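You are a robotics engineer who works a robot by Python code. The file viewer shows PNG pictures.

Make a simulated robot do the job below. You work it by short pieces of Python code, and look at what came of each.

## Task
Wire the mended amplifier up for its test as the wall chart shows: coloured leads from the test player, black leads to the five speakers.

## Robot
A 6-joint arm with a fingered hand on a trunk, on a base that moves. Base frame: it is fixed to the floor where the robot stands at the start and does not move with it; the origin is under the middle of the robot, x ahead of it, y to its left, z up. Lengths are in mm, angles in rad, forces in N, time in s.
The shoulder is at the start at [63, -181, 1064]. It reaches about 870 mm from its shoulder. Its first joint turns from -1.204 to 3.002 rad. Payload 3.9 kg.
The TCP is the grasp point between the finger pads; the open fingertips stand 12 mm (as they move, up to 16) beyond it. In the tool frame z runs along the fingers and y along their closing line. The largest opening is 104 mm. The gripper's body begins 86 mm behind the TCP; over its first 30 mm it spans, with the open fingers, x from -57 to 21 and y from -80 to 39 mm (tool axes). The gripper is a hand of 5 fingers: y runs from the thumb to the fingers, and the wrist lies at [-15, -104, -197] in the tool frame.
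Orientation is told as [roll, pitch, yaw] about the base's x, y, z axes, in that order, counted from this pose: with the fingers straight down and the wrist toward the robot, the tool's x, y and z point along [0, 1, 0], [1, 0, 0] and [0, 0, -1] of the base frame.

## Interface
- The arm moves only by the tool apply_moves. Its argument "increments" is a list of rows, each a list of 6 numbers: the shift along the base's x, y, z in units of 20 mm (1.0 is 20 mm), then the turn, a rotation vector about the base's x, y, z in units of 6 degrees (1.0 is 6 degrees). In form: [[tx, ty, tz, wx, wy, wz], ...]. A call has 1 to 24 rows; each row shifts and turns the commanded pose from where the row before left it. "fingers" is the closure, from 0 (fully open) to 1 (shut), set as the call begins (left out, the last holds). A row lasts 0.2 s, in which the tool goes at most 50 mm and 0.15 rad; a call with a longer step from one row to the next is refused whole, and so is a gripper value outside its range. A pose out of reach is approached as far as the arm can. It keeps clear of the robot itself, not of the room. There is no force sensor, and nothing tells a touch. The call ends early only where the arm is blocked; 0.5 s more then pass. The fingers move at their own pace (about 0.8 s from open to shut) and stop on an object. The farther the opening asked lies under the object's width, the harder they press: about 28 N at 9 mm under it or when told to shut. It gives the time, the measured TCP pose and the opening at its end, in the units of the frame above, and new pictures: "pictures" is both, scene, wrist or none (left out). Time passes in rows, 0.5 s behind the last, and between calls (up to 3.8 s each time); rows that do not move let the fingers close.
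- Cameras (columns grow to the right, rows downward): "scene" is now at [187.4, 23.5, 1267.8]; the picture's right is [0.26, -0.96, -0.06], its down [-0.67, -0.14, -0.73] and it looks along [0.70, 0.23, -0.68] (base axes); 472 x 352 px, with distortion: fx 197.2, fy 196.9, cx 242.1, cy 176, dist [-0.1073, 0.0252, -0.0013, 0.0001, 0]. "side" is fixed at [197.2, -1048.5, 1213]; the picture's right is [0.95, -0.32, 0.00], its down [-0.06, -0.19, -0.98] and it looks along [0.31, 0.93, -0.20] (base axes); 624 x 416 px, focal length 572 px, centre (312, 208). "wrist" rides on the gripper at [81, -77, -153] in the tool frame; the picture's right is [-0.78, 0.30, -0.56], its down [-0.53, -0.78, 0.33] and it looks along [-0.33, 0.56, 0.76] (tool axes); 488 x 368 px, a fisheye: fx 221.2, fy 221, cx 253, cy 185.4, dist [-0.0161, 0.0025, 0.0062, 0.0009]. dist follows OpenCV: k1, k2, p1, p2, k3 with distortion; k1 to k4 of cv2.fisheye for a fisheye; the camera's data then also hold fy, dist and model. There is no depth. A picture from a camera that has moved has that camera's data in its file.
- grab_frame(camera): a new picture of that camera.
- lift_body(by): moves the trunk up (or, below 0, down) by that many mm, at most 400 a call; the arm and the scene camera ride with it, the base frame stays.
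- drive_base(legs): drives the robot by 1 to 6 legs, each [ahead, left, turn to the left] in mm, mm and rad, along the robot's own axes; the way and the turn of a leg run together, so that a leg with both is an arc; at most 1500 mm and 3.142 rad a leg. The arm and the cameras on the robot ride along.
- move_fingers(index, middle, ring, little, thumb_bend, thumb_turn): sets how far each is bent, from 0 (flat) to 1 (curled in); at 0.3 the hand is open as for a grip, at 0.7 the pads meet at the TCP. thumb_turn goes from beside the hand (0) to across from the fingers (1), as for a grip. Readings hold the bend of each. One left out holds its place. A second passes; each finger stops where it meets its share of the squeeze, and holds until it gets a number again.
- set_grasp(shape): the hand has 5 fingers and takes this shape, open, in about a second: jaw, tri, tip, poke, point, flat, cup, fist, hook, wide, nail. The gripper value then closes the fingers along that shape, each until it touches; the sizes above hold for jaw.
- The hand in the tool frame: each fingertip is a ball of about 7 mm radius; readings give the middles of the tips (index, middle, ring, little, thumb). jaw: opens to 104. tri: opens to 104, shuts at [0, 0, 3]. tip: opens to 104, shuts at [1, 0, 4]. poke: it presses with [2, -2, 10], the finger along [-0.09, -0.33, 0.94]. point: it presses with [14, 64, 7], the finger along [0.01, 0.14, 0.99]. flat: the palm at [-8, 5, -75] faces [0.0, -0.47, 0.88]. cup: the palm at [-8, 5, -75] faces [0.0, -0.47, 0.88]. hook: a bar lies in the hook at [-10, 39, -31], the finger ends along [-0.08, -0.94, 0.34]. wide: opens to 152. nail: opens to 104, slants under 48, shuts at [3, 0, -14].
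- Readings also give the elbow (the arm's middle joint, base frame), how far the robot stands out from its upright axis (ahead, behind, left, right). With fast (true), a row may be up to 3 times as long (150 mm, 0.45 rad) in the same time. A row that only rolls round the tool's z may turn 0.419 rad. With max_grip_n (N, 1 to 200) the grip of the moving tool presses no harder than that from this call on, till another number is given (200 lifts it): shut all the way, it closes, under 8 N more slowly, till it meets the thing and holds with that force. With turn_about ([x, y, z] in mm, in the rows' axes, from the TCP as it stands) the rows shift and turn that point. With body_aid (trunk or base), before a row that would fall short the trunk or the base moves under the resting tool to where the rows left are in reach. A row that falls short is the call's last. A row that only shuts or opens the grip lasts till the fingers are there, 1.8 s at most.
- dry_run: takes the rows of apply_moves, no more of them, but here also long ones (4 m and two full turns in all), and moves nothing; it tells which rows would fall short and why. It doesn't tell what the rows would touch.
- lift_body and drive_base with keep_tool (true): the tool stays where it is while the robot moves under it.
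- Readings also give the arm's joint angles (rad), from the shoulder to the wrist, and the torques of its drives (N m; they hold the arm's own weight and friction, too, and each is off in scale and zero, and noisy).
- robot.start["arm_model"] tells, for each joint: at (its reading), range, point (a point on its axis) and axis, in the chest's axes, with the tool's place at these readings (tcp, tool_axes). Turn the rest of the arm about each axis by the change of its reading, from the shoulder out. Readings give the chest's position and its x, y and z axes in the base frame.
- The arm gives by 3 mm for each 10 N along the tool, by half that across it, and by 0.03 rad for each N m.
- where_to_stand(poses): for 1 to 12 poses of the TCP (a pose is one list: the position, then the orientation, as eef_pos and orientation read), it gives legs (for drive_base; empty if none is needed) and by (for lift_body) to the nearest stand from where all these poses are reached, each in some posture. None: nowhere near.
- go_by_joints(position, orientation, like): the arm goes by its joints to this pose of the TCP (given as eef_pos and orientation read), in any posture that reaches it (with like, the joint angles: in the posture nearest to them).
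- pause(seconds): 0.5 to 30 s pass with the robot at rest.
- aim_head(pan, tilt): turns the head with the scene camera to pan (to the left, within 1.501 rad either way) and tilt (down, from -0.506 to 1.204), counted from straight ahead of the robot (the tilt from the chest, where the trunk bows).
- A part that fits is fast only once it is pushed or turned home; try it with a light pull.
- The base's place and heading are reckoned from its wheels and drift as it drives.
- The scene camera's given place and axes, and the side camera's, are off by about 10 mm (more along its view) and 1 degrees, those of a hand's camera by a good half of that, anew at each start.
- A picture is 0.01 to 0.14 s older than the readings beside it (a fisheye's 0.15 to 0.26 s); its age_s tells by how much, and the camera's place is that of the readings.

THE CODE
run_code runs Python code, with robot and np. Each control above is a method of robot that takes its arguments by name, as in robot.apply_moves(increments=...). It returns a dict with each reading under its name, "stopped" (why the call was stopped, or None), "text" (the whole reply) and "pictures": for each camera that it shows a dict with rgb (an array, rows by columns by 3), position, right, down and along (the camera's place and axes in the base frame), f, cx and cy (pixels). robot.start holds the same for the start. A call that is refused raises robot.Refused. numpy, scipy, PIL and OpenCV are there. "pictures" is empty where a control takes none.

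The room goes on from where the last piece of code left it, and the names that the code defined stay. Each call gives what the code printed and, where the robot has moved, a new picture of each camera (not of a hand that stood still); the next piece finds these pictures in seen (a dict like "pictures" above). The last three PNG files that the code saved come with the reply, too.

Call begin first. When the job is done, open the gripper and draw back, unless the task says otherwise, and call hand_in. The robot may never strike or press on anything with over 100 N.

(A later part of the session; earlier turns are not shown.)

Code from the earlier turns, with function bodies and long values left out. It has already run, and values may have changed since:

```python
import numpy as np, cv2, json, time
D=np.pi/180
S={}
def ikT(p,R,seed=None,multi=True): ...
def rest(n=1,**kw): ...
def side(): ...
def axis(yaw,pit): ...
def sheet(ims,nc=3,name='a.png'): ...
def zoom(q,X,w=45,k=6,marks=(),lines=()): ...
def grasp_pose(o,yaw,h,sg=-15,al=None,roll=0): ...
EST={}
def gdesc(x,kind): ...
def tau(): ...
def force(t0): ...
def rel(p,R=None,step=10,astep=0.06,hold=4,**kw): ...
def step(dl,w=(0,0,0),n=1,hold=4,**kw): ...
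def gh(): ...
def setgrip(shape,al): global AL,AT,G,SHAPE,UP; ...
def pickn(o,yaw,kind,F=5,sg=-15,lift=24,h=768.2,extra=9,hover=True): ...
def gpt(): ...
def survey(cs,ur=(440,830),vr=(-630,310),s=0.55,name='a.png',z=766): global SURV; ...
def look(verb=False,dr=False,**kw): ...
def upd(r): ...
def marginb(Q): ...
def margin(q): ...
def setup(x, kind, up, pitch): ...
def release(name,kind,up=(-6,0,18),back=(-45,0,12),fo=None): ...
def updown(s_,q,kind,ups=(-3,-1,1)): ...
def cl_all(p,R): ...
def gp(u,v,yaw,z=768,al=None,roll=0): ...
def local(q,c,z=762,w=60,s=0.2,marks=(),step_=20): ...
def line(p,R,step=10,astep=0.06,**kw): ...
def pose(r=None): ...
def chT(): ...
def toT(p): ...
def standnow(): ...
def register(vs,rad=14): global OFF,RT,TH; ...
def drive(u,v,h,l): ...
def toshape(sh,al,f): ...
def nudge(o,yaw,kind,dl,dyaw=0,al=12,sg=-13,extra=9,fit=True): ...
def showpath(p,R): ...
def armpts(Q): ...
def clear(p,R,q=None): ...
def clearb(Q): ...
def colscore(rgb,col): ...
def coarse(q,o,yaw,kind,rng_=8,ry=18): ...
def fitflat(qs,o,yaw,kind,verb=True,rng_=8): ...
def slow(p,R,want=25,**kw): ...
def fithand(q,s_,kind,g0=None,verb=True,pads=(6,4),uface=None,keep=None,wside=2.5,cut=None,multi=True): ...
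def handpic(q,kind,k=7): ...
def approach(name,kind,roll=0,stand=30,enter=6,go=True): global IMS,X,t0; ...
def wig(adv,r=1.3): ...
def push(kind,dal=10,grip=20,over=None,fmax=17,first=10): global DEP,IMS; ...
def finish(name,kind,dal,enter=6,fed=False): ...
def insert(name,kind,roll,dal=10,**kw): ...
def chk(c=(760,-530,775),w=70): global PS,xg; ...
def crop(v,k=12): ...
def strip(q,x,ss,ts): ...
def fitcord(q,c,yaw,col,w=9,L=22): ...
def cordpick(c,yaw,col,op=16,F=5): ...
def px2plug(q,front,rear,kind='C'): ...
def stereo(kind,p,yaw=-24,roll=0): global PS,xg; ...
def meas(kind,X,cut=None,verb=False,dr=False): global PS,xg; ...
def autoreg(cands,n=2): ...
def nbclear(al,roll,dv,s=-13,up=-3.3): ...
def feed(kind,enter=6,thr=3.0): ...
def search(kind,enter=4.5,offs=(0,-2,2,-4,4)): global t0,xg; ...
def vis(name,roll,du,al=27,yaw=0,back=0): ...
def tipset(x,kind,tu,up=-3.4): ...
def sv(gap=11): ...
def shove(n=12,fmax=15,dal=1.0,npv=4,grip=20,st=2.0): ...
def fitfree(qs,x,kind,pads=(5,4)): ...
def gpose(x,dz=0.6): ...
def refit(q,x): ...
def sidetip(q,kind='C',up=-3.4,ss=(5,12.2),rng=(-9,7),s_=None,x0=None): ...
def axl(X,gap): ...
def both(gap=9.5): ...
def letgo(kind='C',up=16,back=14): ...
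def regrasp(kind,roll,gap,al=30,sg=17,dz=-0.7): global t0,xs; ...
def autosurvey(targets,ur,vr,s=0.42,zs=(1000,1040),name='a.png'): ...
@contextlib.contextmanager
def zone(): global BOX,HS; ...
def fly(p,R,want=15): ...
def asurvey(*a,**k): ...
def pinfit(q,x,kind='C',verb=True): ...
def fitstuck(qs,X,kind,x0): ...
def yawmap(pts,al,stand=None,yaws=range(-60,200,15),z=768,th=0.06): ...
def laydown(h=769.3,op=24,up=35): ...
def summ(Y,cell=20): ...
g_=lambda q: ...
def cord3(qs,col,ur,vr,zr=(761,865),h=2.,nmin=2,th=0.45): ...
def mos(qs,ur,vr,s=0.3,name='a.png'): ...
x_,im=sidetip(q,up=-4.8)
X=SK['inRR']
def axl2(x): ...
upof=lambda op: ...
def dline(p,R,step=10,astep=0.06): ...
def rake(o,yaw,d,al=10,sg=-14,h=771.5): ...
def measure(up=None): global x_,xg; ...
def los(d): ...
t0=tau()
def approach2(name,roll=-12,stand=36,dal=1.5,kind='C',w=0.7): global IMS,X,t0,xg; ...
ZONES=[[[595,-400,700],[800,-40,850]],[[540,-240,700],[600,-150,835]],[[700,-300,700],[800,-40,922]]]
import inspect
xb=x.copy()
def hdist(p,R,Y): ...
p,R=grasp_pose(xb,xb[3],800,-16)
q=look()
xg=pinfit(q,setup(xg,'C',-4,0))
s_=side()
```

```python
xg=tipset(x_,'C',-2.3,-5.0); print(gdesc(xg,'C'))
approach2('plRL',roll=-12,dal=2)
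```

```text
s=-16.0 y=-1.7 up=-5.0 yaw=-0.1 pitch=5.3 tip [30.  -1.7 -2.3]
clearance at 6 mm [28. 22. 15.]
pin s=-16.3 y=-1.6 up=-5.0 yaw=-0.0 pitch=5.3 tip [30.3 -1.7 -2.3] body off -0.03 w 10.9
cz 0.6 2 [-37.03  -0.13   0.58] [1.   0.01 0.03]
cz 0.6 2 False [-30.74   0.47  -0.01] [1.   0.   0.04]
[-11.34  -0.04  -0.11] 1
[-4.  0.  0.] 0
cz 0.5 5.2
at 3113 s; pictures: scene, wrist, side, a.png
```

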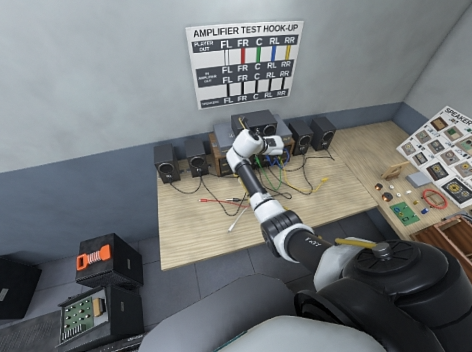

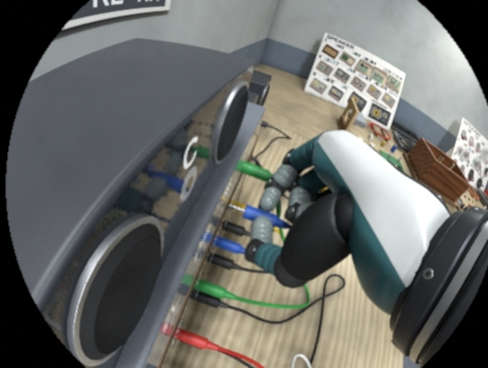

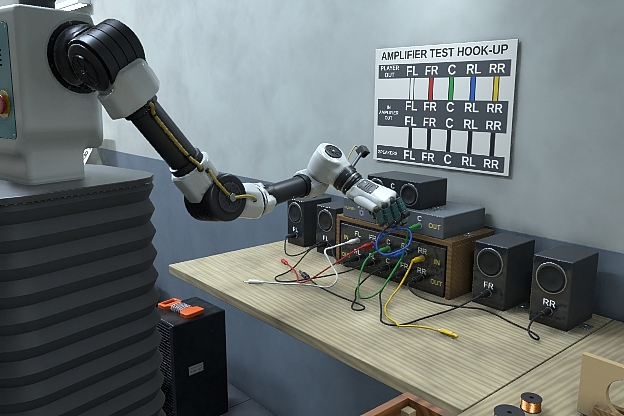

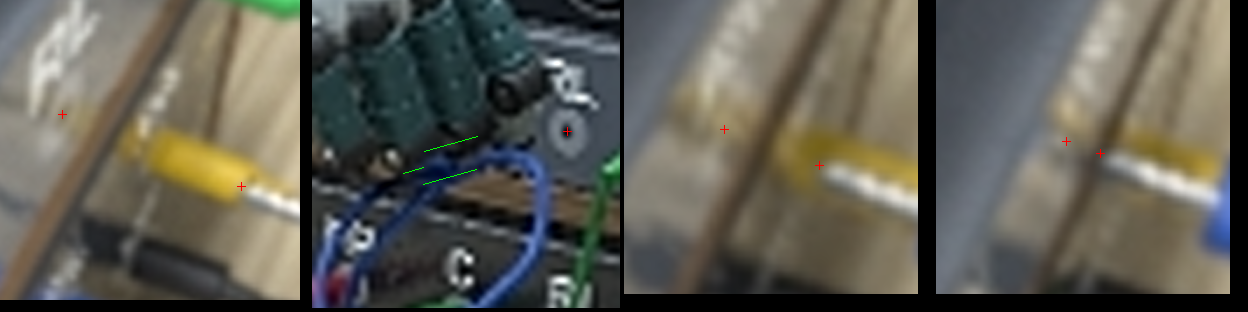

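```python
ok=feed('C',5.5,thr=2.6); both(); print(ok,S['opening'])
```

```text
feed -0.5:[-0.3  0.8  0.4] 1.1:[ 0.8 -0.8 -0.2] 2.7:[1.4 0.6 0.4] 4.3:[1.  0.4 0.5] 5.9:[2.4 0.5 0.4]
False 5.1
at 3118 s; pictures: scene, wrist, side, a.png, b.png
```

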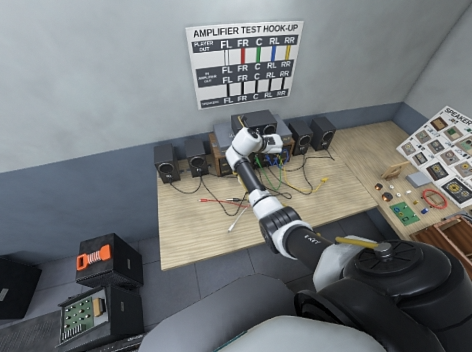

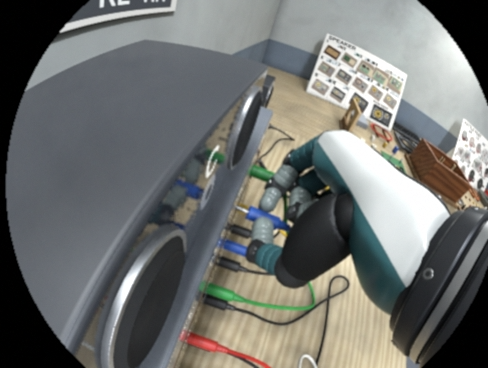

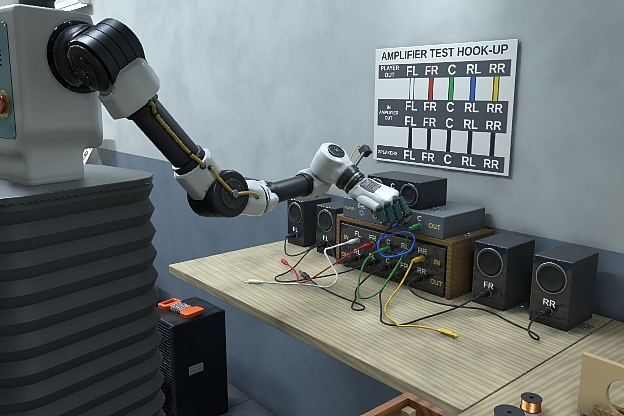

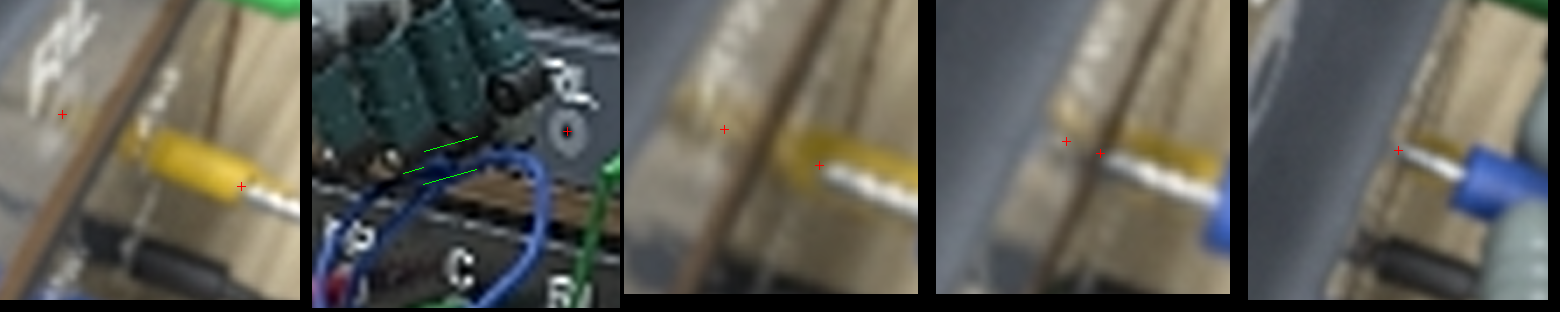

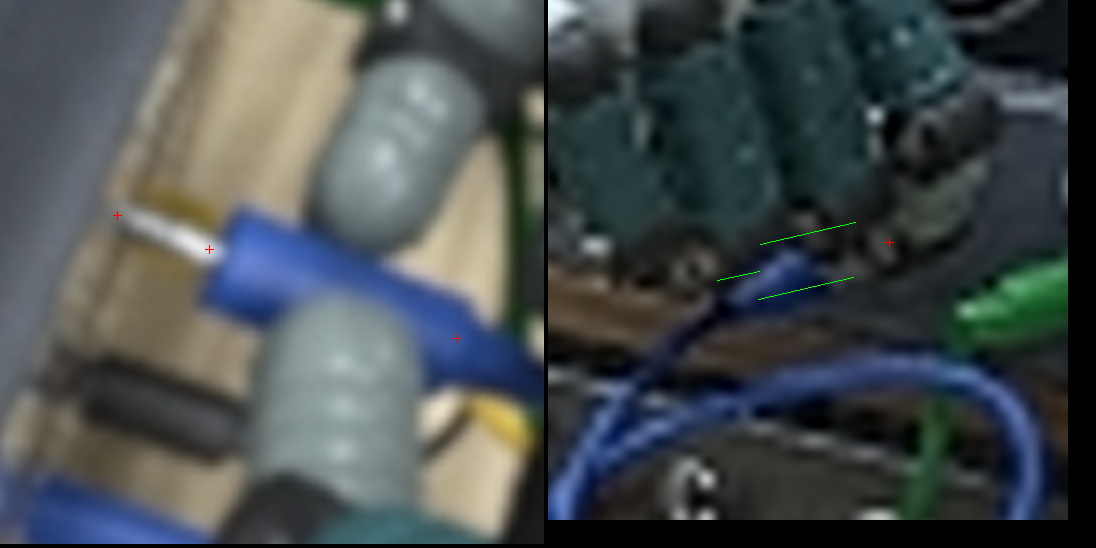

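```python
step([0,0,1.0],hold=2); step([2.0,0,0],hold=3); print(force(t0).round(1),S['opening']); both()
```

```text
[4.2 0.1 0.3] 4.8
at 3120 s; pictures: scene, wrist, side, b.png
```

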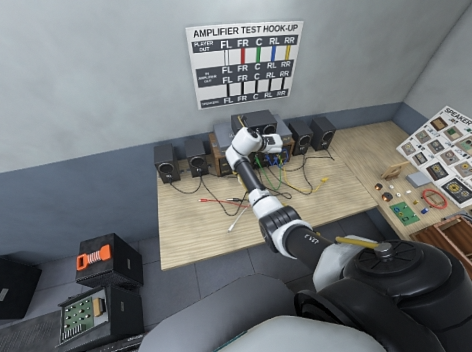

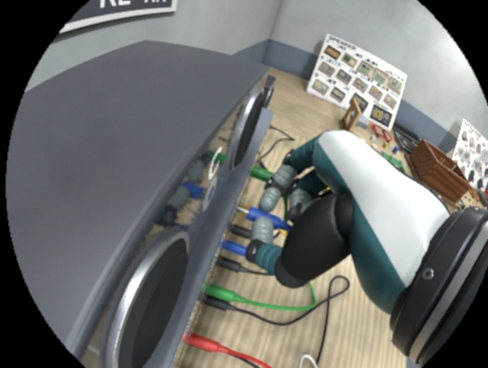

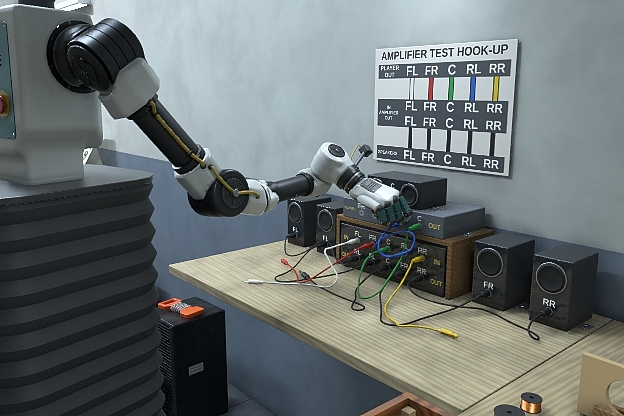

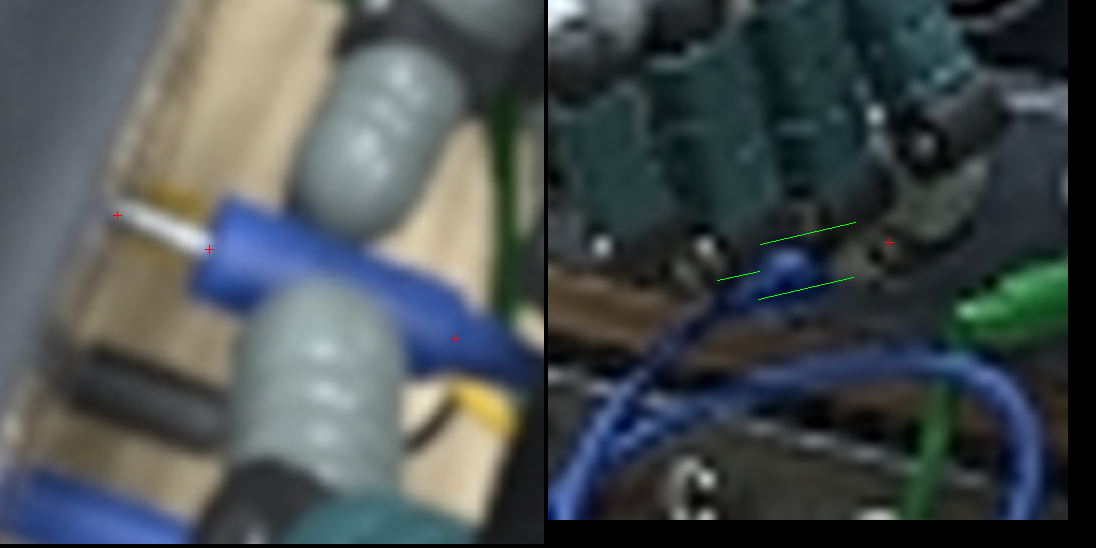

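```python
letgo(); ok=regrasp('C',-12,9.2); print(ok)
```

```text
gap 10.0 yaw -1.8 pitch 0.9 [-0.27  0.38] 1.7457854318433381
gap 8.8 yaw 7.8 pitch 12.4 [-0.2   0.23] 1.7435148070888393
3 [-0.37 -0.2   0.53]
[0.22 0.23 0.33]
held 5.4
[1.8 6.6 7. ] 5.3 [-24.62   0.2    0.82]
True
at 3137 s; pictures: scene, wrist, side, a.png
```

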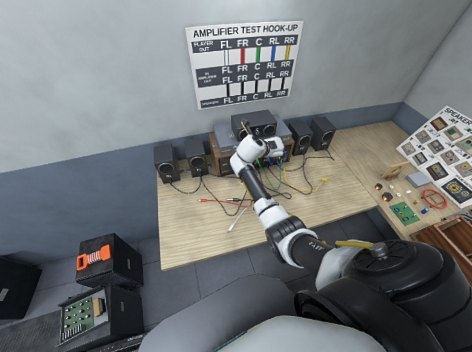

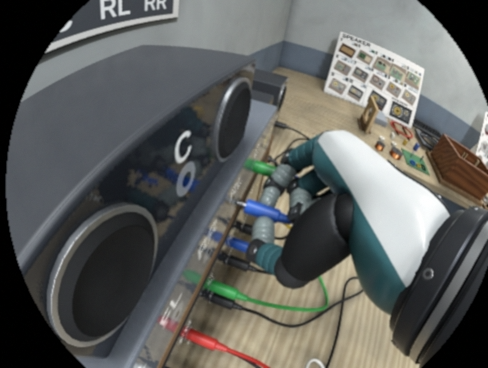

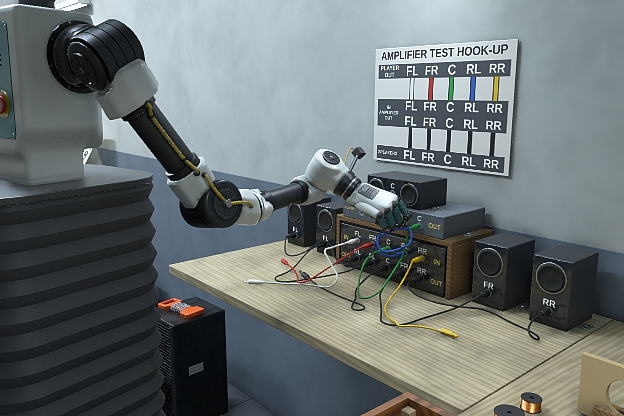

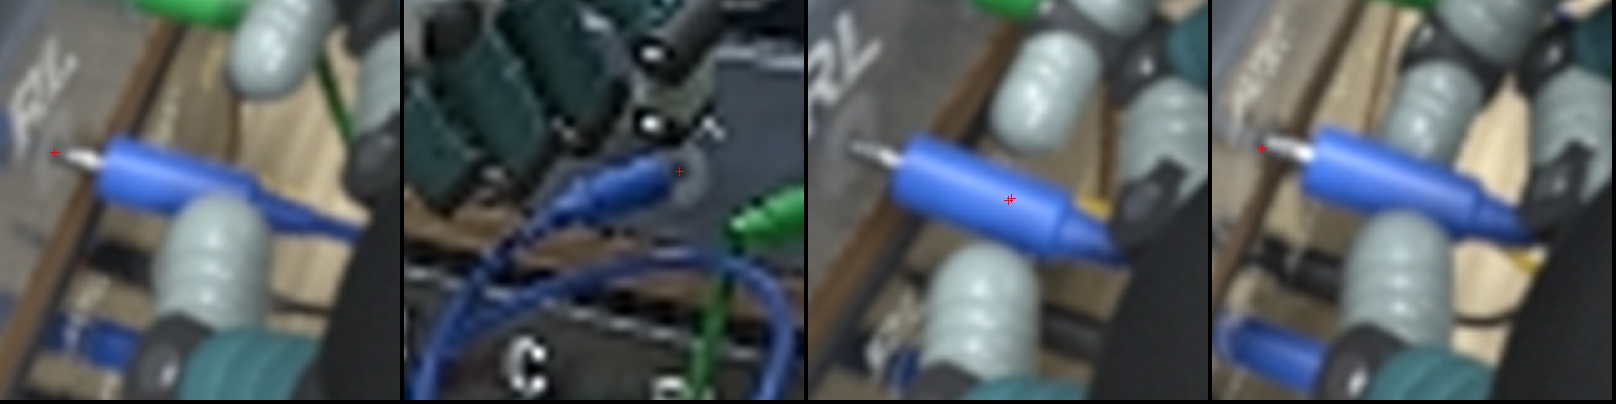

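```python
q=look(); print(len(q['det']),gpt()-X,force(t0).round(1),S['opening'],S['fingertips'][0],S['fingertips'][4])
sheet([zoom(q,X-[16,0,0],34,8,[X,X-[9,0,0],X-[34.6,0,0]]),zoom(side(),X-[22,0,0],20,13,[X],axl(X,9))],2,'b.png')
```

```text
1 [-25.42  -0.88  -2.48] [1.8 6.6 7. ] 5.3 [5.5, 7.4, -14.1] [2.4, -12.1, -16.5]
at 3137 s; pictures: b.png
```

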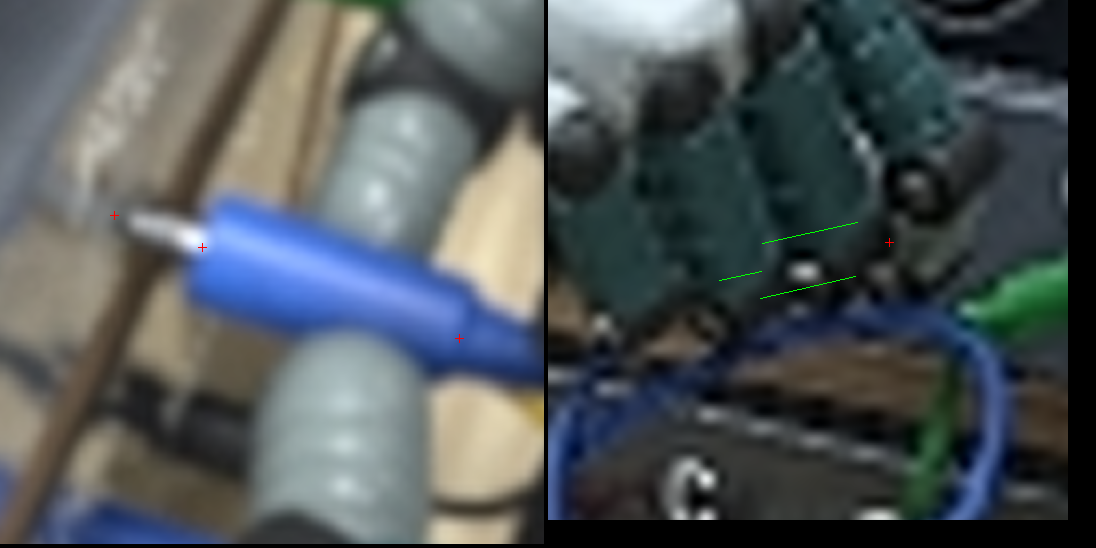

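```python
step([0.5,-0.6,-0.8],hold=3); print(force(t0).round(1))
shove(n=10,fmax=13.5,dal=1.0,grip=17)
```

```text
[2.6 5.4 6.5]
-23:2.1 -21:3.2 -19:4.9 -17:7.1 -15:8.7 -13:7.6 -11:8.4 -9:11.6 -7:13.4 -5:14.9 [14.9  4.8  8.2] 5.5 [35. 12.  7.]
at 3147 s; pictures: scene, wrist, side, c.png
```

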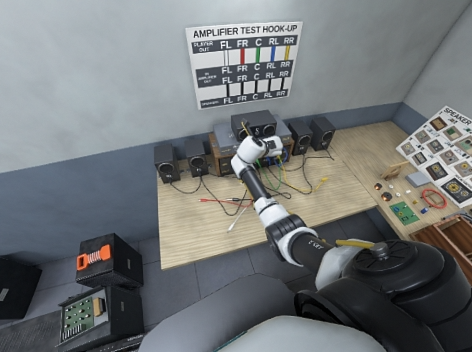

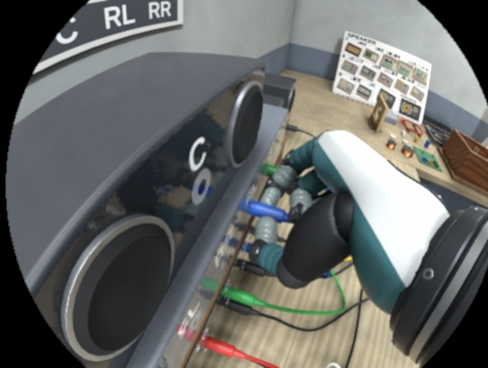

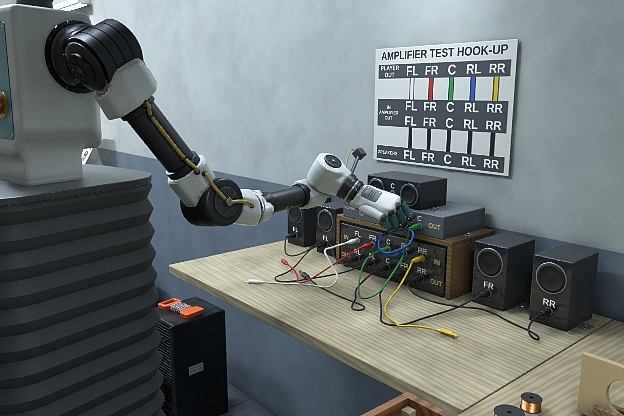

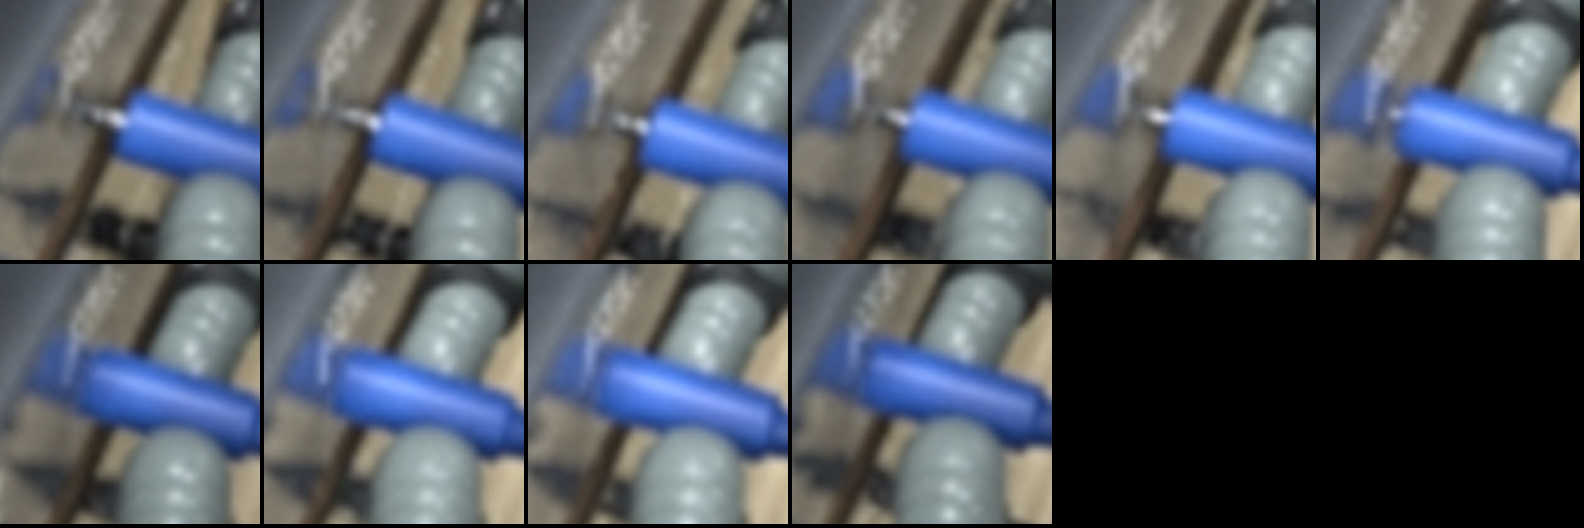

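```python
release('plRL','C'); step([-50,0,8],n=3); q=look(); s_=side()
sheet([zoom(s_,np.array([740,-200,870]),70,6),zoom(q,np.array([770,-220,890]),110,4)],2,'a.png')
```

```text
pull [-3.1  5.2  6.2]
plRL gap by rear edge 0.50 rings 3
at 3159 s; pictures: scene, wrist, side, b.png, a.png
```

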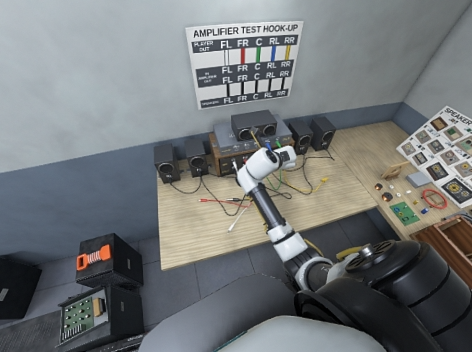

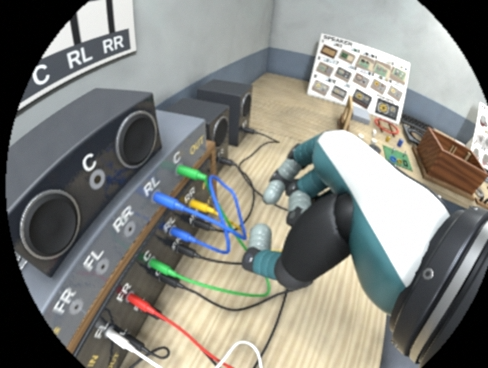

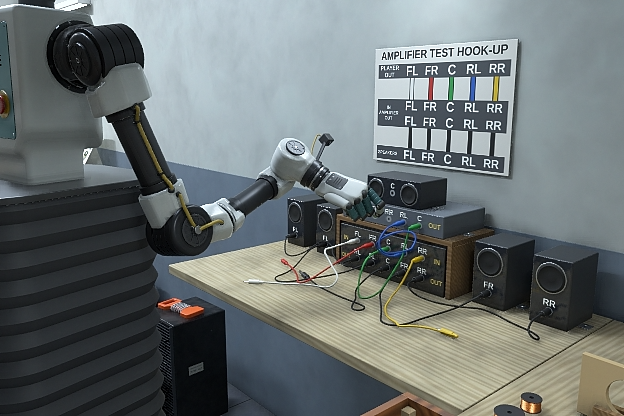

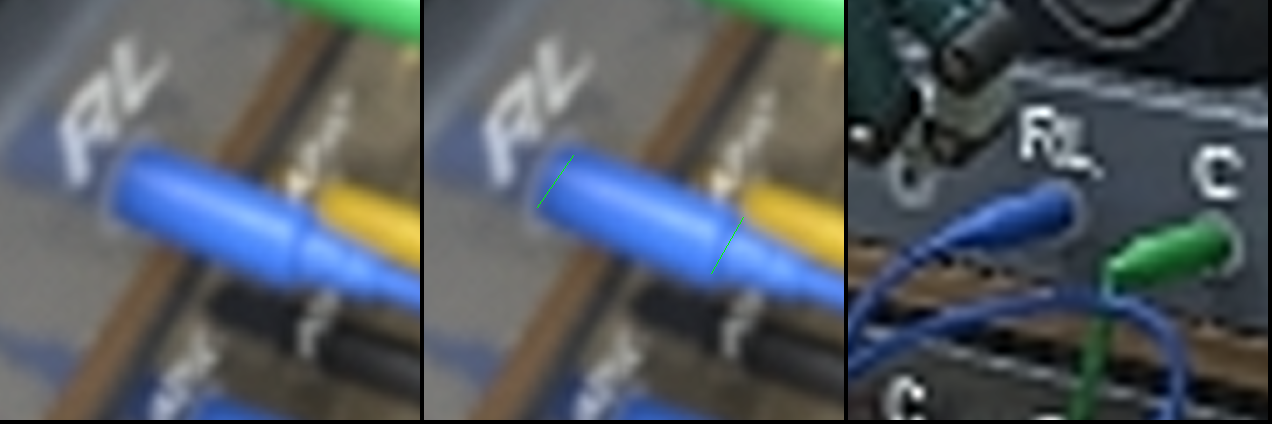

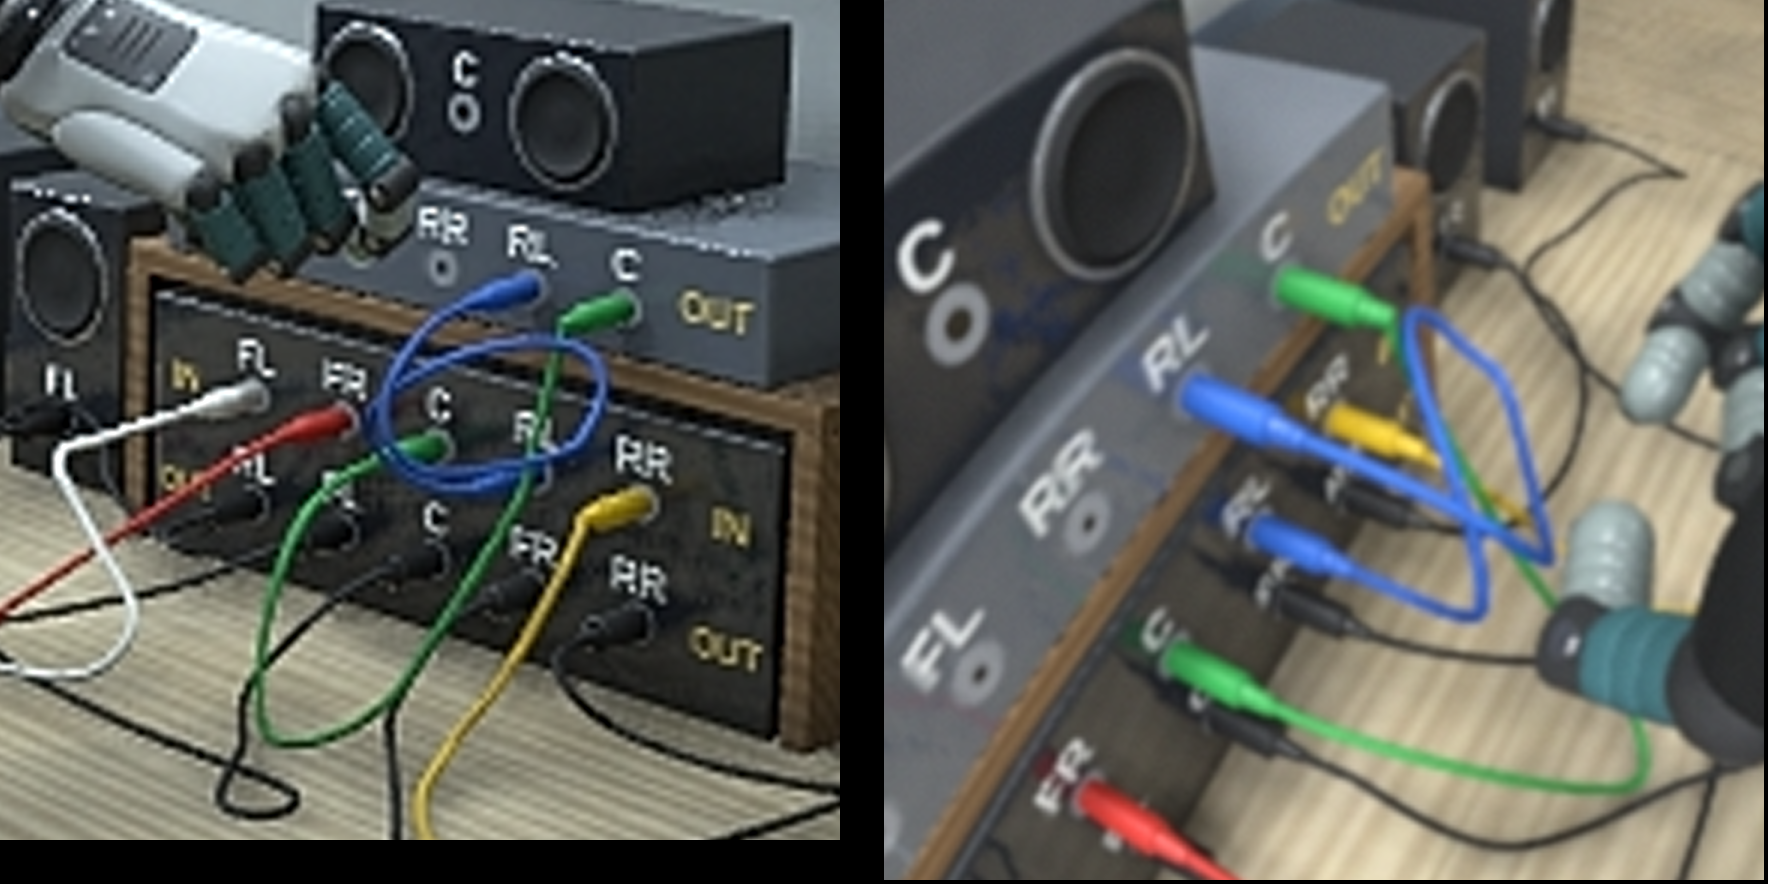

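```python
ZONES[:]=[[[595,-400,700],[800,-40,850]],[[680,-300,700],[800,-40,915]],[[740,-270,700],[800,-180,922]]]
step([-40,-10,10],n=3)
with zone():
    print(clear(*pose()))
    survey([([640,-330,1020],50,-5,10)],(500,830),(-620,-150),0.4)
```

```text
(44.9, 18)
at 3165 s; pictures: scene, wrist, side, a.png
```

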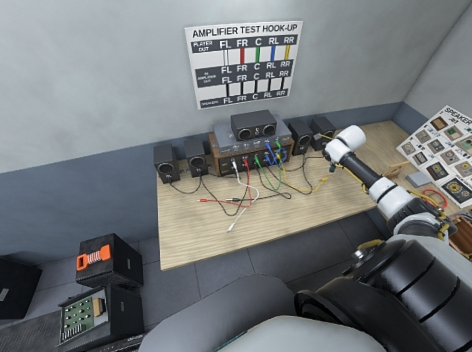

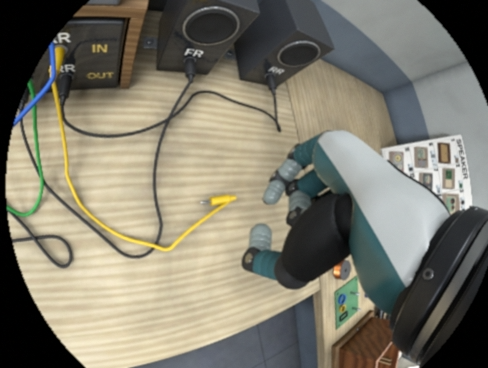

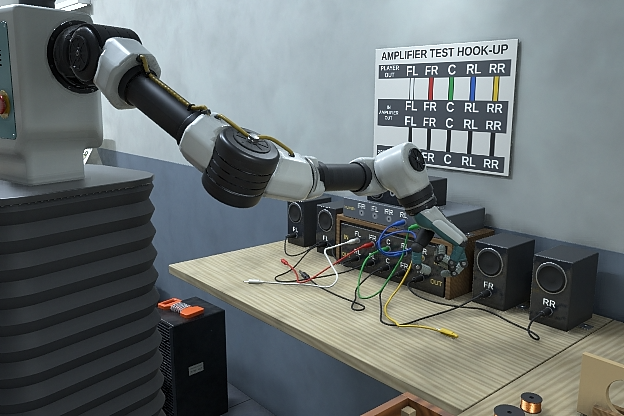

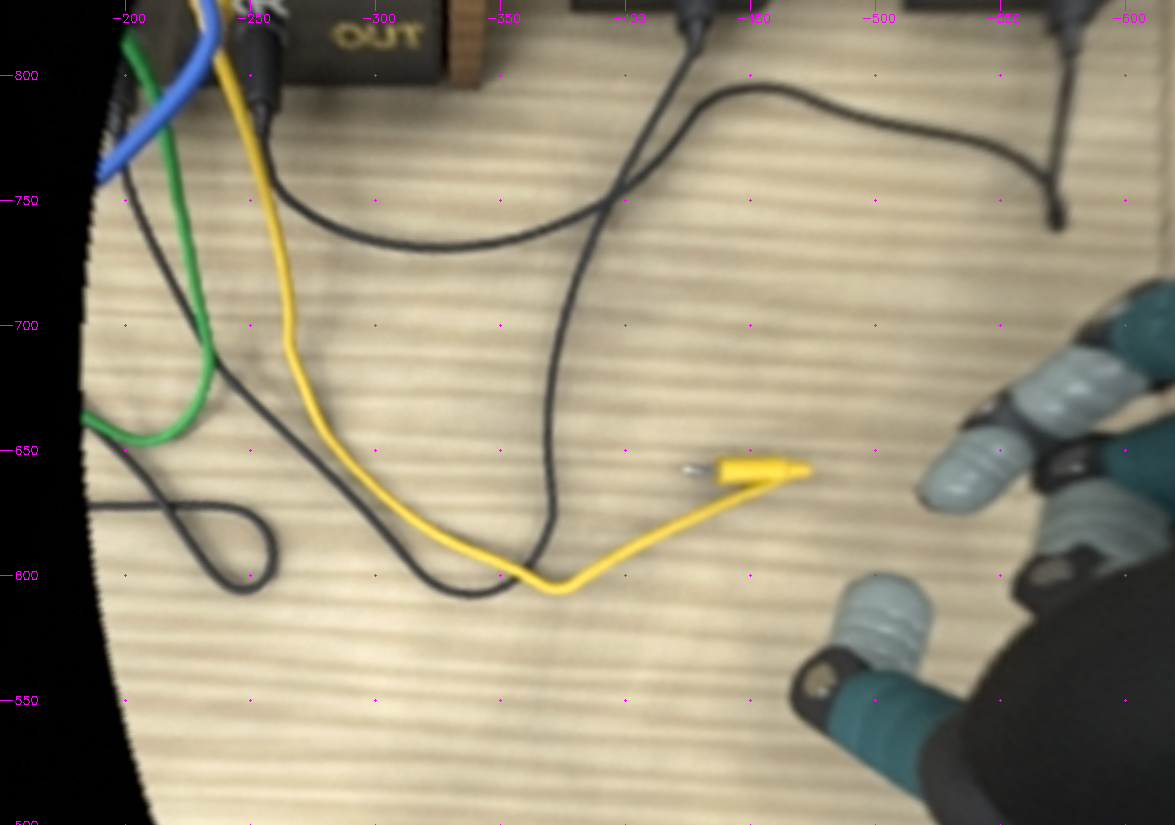

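```python
COL='yellow'
q=look(); xy,ps=fitflat([q],(642,-437),90*D,'C')
piv=xy[:3]-38*axis(xy[3],0)
for al in (0,10,20,27):
    row=[]
    for yw in (90,75,60,45,30,15,0,-15):
        o=piv+38*axis(yw*D,0); p,R=grasp_pose(o,yw*D,771,-6,al=al*D); qq=ikT(p,R)
        row.append('--' if qq is None else '%.2f/%d'%(margin(qq),clear(p,R,qq)[0]))
    print(al,row)
```

```text
flat [ 641.9 -438.4  764.9] [90.2 -0. ] rms 1.05 coarse 0.77 [-0.1 -0.4]
0 ['0.71/6', '0.65/6', '0.68/6', '0.75/6', '0.63/6', '0.25/6', '--', '--']
10 ['--', '0.68/6', '0.61/6', '0.64/6', '0.72/6', '0.61/6', '0.23/6', '--']
20 ['--', '--', '0.59/6', '0.52/6', '0.57/6', '0.68/6', '0.58/6', '0.11/6']
27 ['--', '--', '0.54/5', '0.45/5', '0.45/5', '0.56/5', '0.66/5', '0.44/5']
at 3165 s; pictures: none, as the robot has not moved
```

```python
setgrip('nail',0); rest(2,fingers=1-19/104,max_grip_n=200); upd(robot.move_fingers(middle=1,ring=1,little=1))
p,R=grasp_pose(xy,xy[3],800,-5)
ZONES[0]=[[595,-380,700],[800,-40,850]]
with zone(): print(clear(p,R))
fly(p,R); q=look(); xy,ps=fitflat([q],xy[:2],xy[3],'C')
piv=xy[:3]-38*axis(xy[3],0)
p,R=grasp_pose(xy,xy[3],772,-5); t0=tau(); rel(p,R,step=6); q=look(); print(gh(),force(t0).round(1)); ims=[zoom(q,gpt(),60,4)]
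y0=xy[3]/D
for f in (0.25,0.5,0.75,1.0):
    yw=y0+(2-y0)*f; o=piv+38*axis(yw*D,0); p,R=grasp_pose(o,yw*D,771.5,-5,al=18*f*D); rel(p,R,step=4,astep=0.07,hold=2); q=look(); print(round(yw),gh(),force(t0).round(1)); ims.append(zoom(q,gpt(),60,4))
step([0,0,28],n=3); rest(3); q=look(); ims.append(zoom(q,np.r_[piv[:2],765],80,3)); sheet(ims,3)
```

```text
(29.5, 17)
flat [ 642.5 -438.1  764.9] [94.1 -0. ] rms 1.1 coarse 0.74 [-0.4 -0.8]
770.5 [-0.   1.4  1.2]
71 771.5 [ 2.2  0.4 -2.3]
48 772.1 [ 1.5  1.8 -0.6]
25 770.3 [-5.1  8.8  7.2]
2 773.4 [-10.3  16.6  15. ]
at 3180 s; pictures: scene, wrist, side, a.png
```

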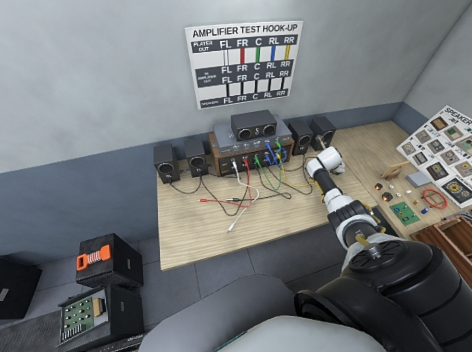

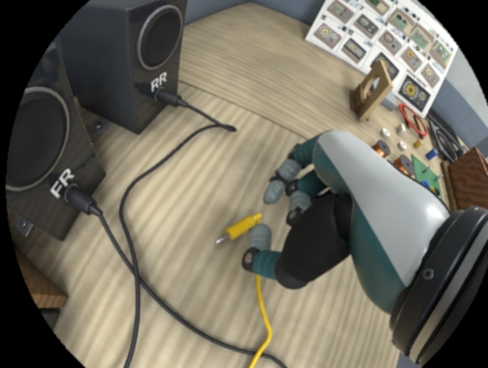

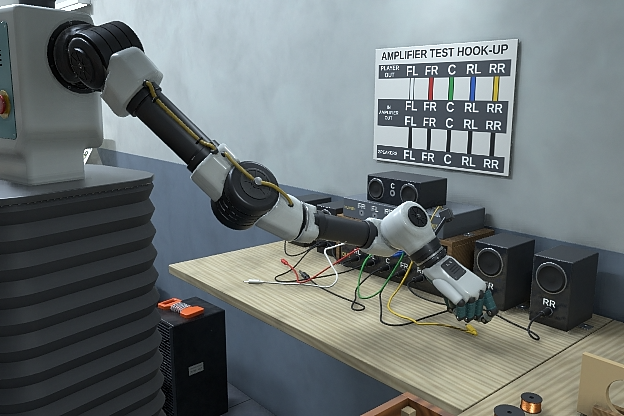

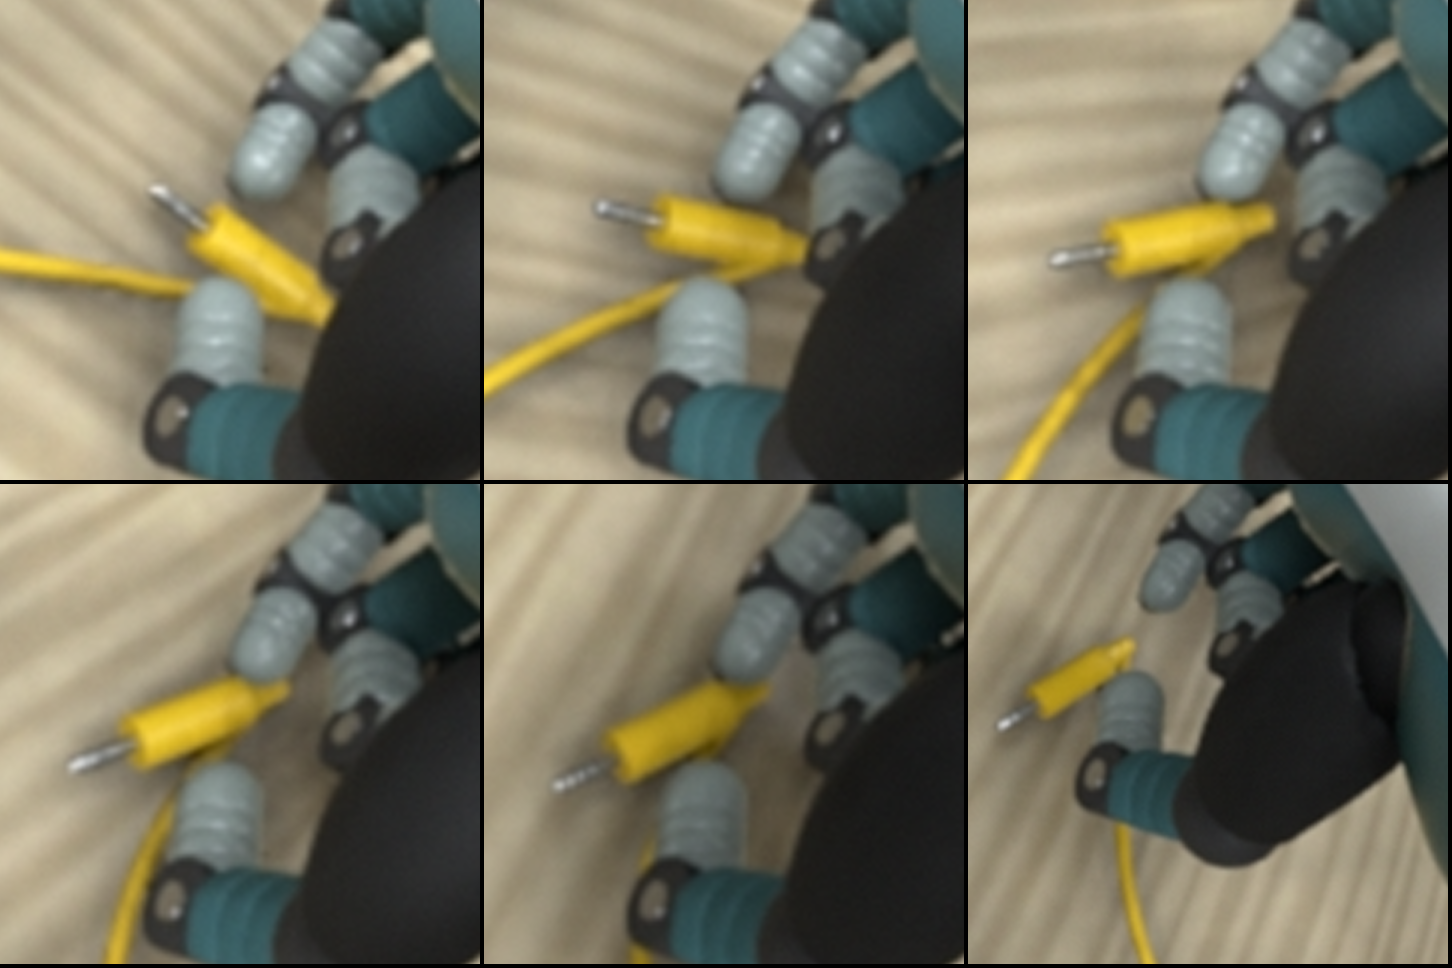

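```python
step([0,0,30],n=2)
with zone(): survey([([650,-380,960],50,-5,10)],(540,780),(-560,-240),0.3)
q=SURV[0]
```

```text
at 3185 s; pictures: scene, wrist, side, a.png
```

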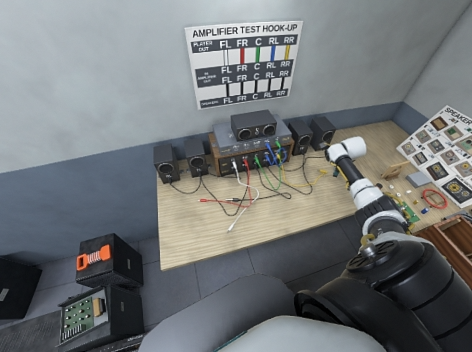

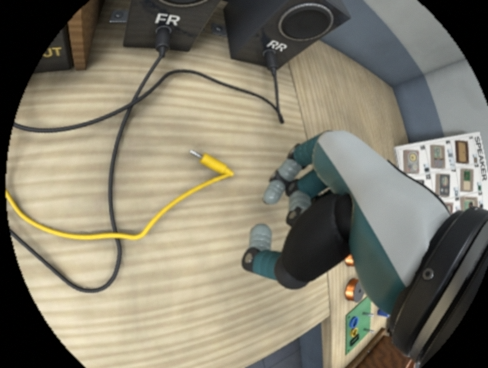

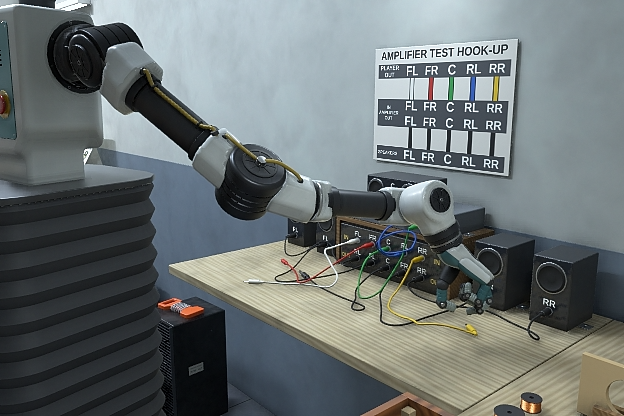

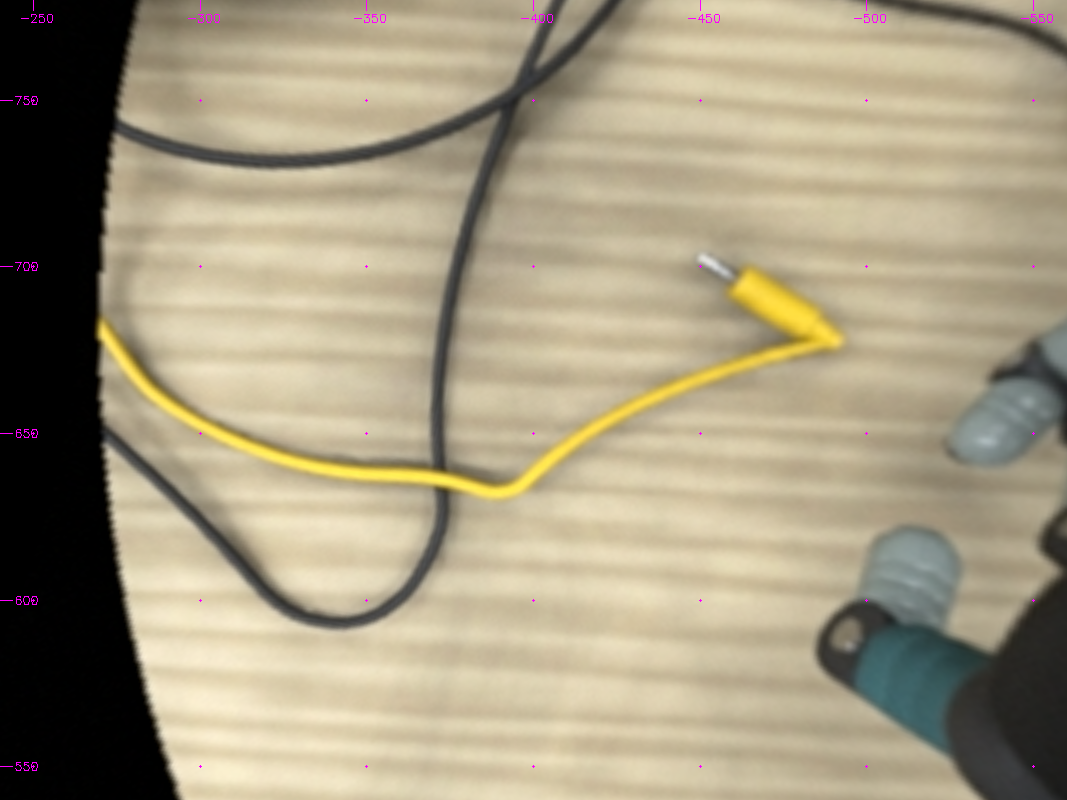

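```python
xy,ps=fitflat([q],(694,-462),58*D,'C')
setgrip('nail',20)
for yw in (58,30,0,-15,-25):
    for c in ((690,-468),(640,-470),(620,-450)):
        p,R=gp(*c,yw,775,20); qq=ikT(p,R); print(yw,c,'--' if qq is None else '%.2f/%d'%(margin(qq),clear(p,R,qq)[0]),end='  ')
    print()
p,R=grasp_pose(xy,xy[3],800,-7); fly(p,R)
xg=pickn(xy[:2],xy[3],'C',sg=-7,lift=12,h=767.9,extra=8)
```

```text
flat [ 696.2 -461.9  764.9] [57.7  0. ] rms 0.99 coarse 0.85 [0.2 0.1]
58 (690, -468) --  58 (640, -470) 0.57/10  58 (620, -450) 0.48/10  
30 (690, -468) 0.54/10  30 (640, -470) 0.57/10  30 (620, -450) 0.60/10  
0 (690, -468) 0.48/10  0 (640, -470) 0.78/10  0 (620, -450) 0.73/10  
-15 (690, -468) --  -15 (640, -470) 0.76/10  -15 (620, -450) 0.72/10  
-25 (690, -468) --  -25 (640, -470) 0.60/10  -25 (620, -450) 0.73/10  
no IK [ 694.23 -465.86  785.52]
Traceback (most recent call last):
  File "code393", line 7, in <module>
    p,R=grasp_pose(xy,xy[3],800,-7); fly(p,R)
                                     ~~~^^^^^
  File "code266", line 16, in fly
    if r is None or r['stopped']: raise Short('no flight')
                                  ^^^^^^^^^^^^^^^^^^^^^^^^
Short: no flight
at 3185 s; pictures: none, as the robot has not moved
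```

```python
for al in (0,5,10,15):
    print(al,[('--' if qq is None else '%.2f'%margin(qq)) for qq in (ikT(*grasp_pose(xy,xy[3],h,-7,al=al*D)) for h in (768,800))])
```

```text
0 ['--', '0.65']
5 ['--', '0.64']
10 ['--', '0.60']
15 ['--', '0.53']
at 3185 s; pictures: none, as the robot has not moved
```

```python
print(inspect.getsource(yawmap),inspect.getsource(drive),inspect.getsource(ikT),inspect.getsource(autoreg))
st=standnow()
for l in (200,170,150,120):
    print(l); yawmap([(690,-468),(620,-450),(580,-400)],20,(st[0],st[1],st[2],l),(58,45,30,0,-15,-30))
```

```text
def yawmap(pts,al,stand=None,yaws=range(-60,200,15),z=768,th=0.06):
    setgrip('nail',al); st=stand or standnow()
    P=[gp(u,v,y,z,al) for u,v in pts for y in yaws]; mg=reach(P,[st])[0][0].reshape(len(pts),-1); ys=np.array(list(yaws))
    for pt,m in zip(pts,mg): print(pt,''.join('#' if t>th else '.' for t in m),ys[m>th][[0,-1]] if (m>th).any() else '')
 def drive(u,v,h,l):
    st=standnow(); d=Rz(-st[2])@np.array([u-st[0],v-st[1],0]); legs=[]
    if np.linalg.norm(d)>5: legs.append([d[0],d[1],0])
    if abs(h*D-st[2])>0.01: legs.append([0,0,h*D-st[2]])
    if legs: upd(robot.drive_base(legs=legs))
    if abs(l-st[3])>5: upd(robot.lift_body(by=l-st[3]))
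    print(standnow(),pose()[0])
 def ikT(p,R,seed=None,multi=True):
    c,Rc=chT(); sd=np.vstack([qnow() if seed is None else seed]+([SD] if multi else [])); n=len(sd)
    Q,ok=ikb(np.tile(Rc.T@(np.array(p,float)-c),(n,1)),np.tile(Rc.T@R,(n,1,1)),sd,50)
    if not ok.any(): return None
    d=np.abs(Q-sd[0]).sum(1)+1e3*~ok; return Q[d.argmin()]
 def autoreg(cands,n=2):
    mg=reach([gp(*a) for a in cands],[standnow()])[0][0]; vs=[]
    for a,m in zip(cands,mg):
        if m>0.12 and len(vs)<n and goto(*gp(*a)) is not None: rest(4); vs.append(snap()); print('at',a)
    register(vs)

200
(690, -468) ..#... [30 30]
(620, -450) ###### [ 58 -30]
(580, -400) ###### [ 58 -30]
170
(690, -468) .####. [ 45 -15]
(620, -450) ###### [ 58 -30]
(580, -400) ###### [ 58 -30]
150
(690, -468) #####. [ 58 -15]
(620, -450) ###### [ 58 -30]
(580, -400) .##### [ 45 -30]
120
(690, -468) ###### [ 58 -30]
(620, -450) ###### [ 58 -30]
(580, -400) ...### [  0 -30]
at 3185 s; pictures: none, as the robot has not moved
```

```python
print(gpt()); setgrip('nail',15)
step([-20,0,65],n=3); print(gpt())
upd(robot.lift_body(by=-55)); print(standnow(),pose()[0]); rest(3); q=look(); print(EST['p']-pose()[0],len(q['det']))
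p,R=grasp_pose(xy,xy[3],800,-7); fly(p,R)
xg=pickn(xy[:2],xy[3],'C',sg=-7,lift=12,h=767.9,extra=8)
```

```text
[ 636.56 -481.89  824.33]
[ 616.56 -481.89  889.33]
(126.8, 118.1, 0.21618070804450074, 145.0) [ 612.35 -482.59  820.5 ]
[0.49 0.76 2.13] 0
flat [ 694.7 -460.5  764.9] [58.1  0. ] rms 0.84 coarse 0.84 [-0.4 -0.6]
flat [ 698.  -460.9  764.9] [56.4  0. ] rms 1.58 coarse 0.85 [0.2 1.6]
at [-0.67  0.54  0.32  0.56  0.16  0.02] 768.2 -0.9
shut 5.2 [4.1, 8.3, -13.7] [1.6, -13.2, -14.8] 768.1 [-0.13  0.61 -0.42]
hand s=-7.4 y=-0.9 up=-3.2 yaw=-9.3 pitch=0.0 tip [20.7 -4.3 -3.2] rms 0.84
lifted 5.1 [4.1, 8.3, -13.7] [1.6, -13.2, -14.8]
hand s=-7.6 y=-1.1 up=-3.2 yaw=-8.3 pitch=0.0 tip [21.  -4.1 -3.2] rms 0.93
at 3199 s; pictures: scene, wrist, side, a.png
```

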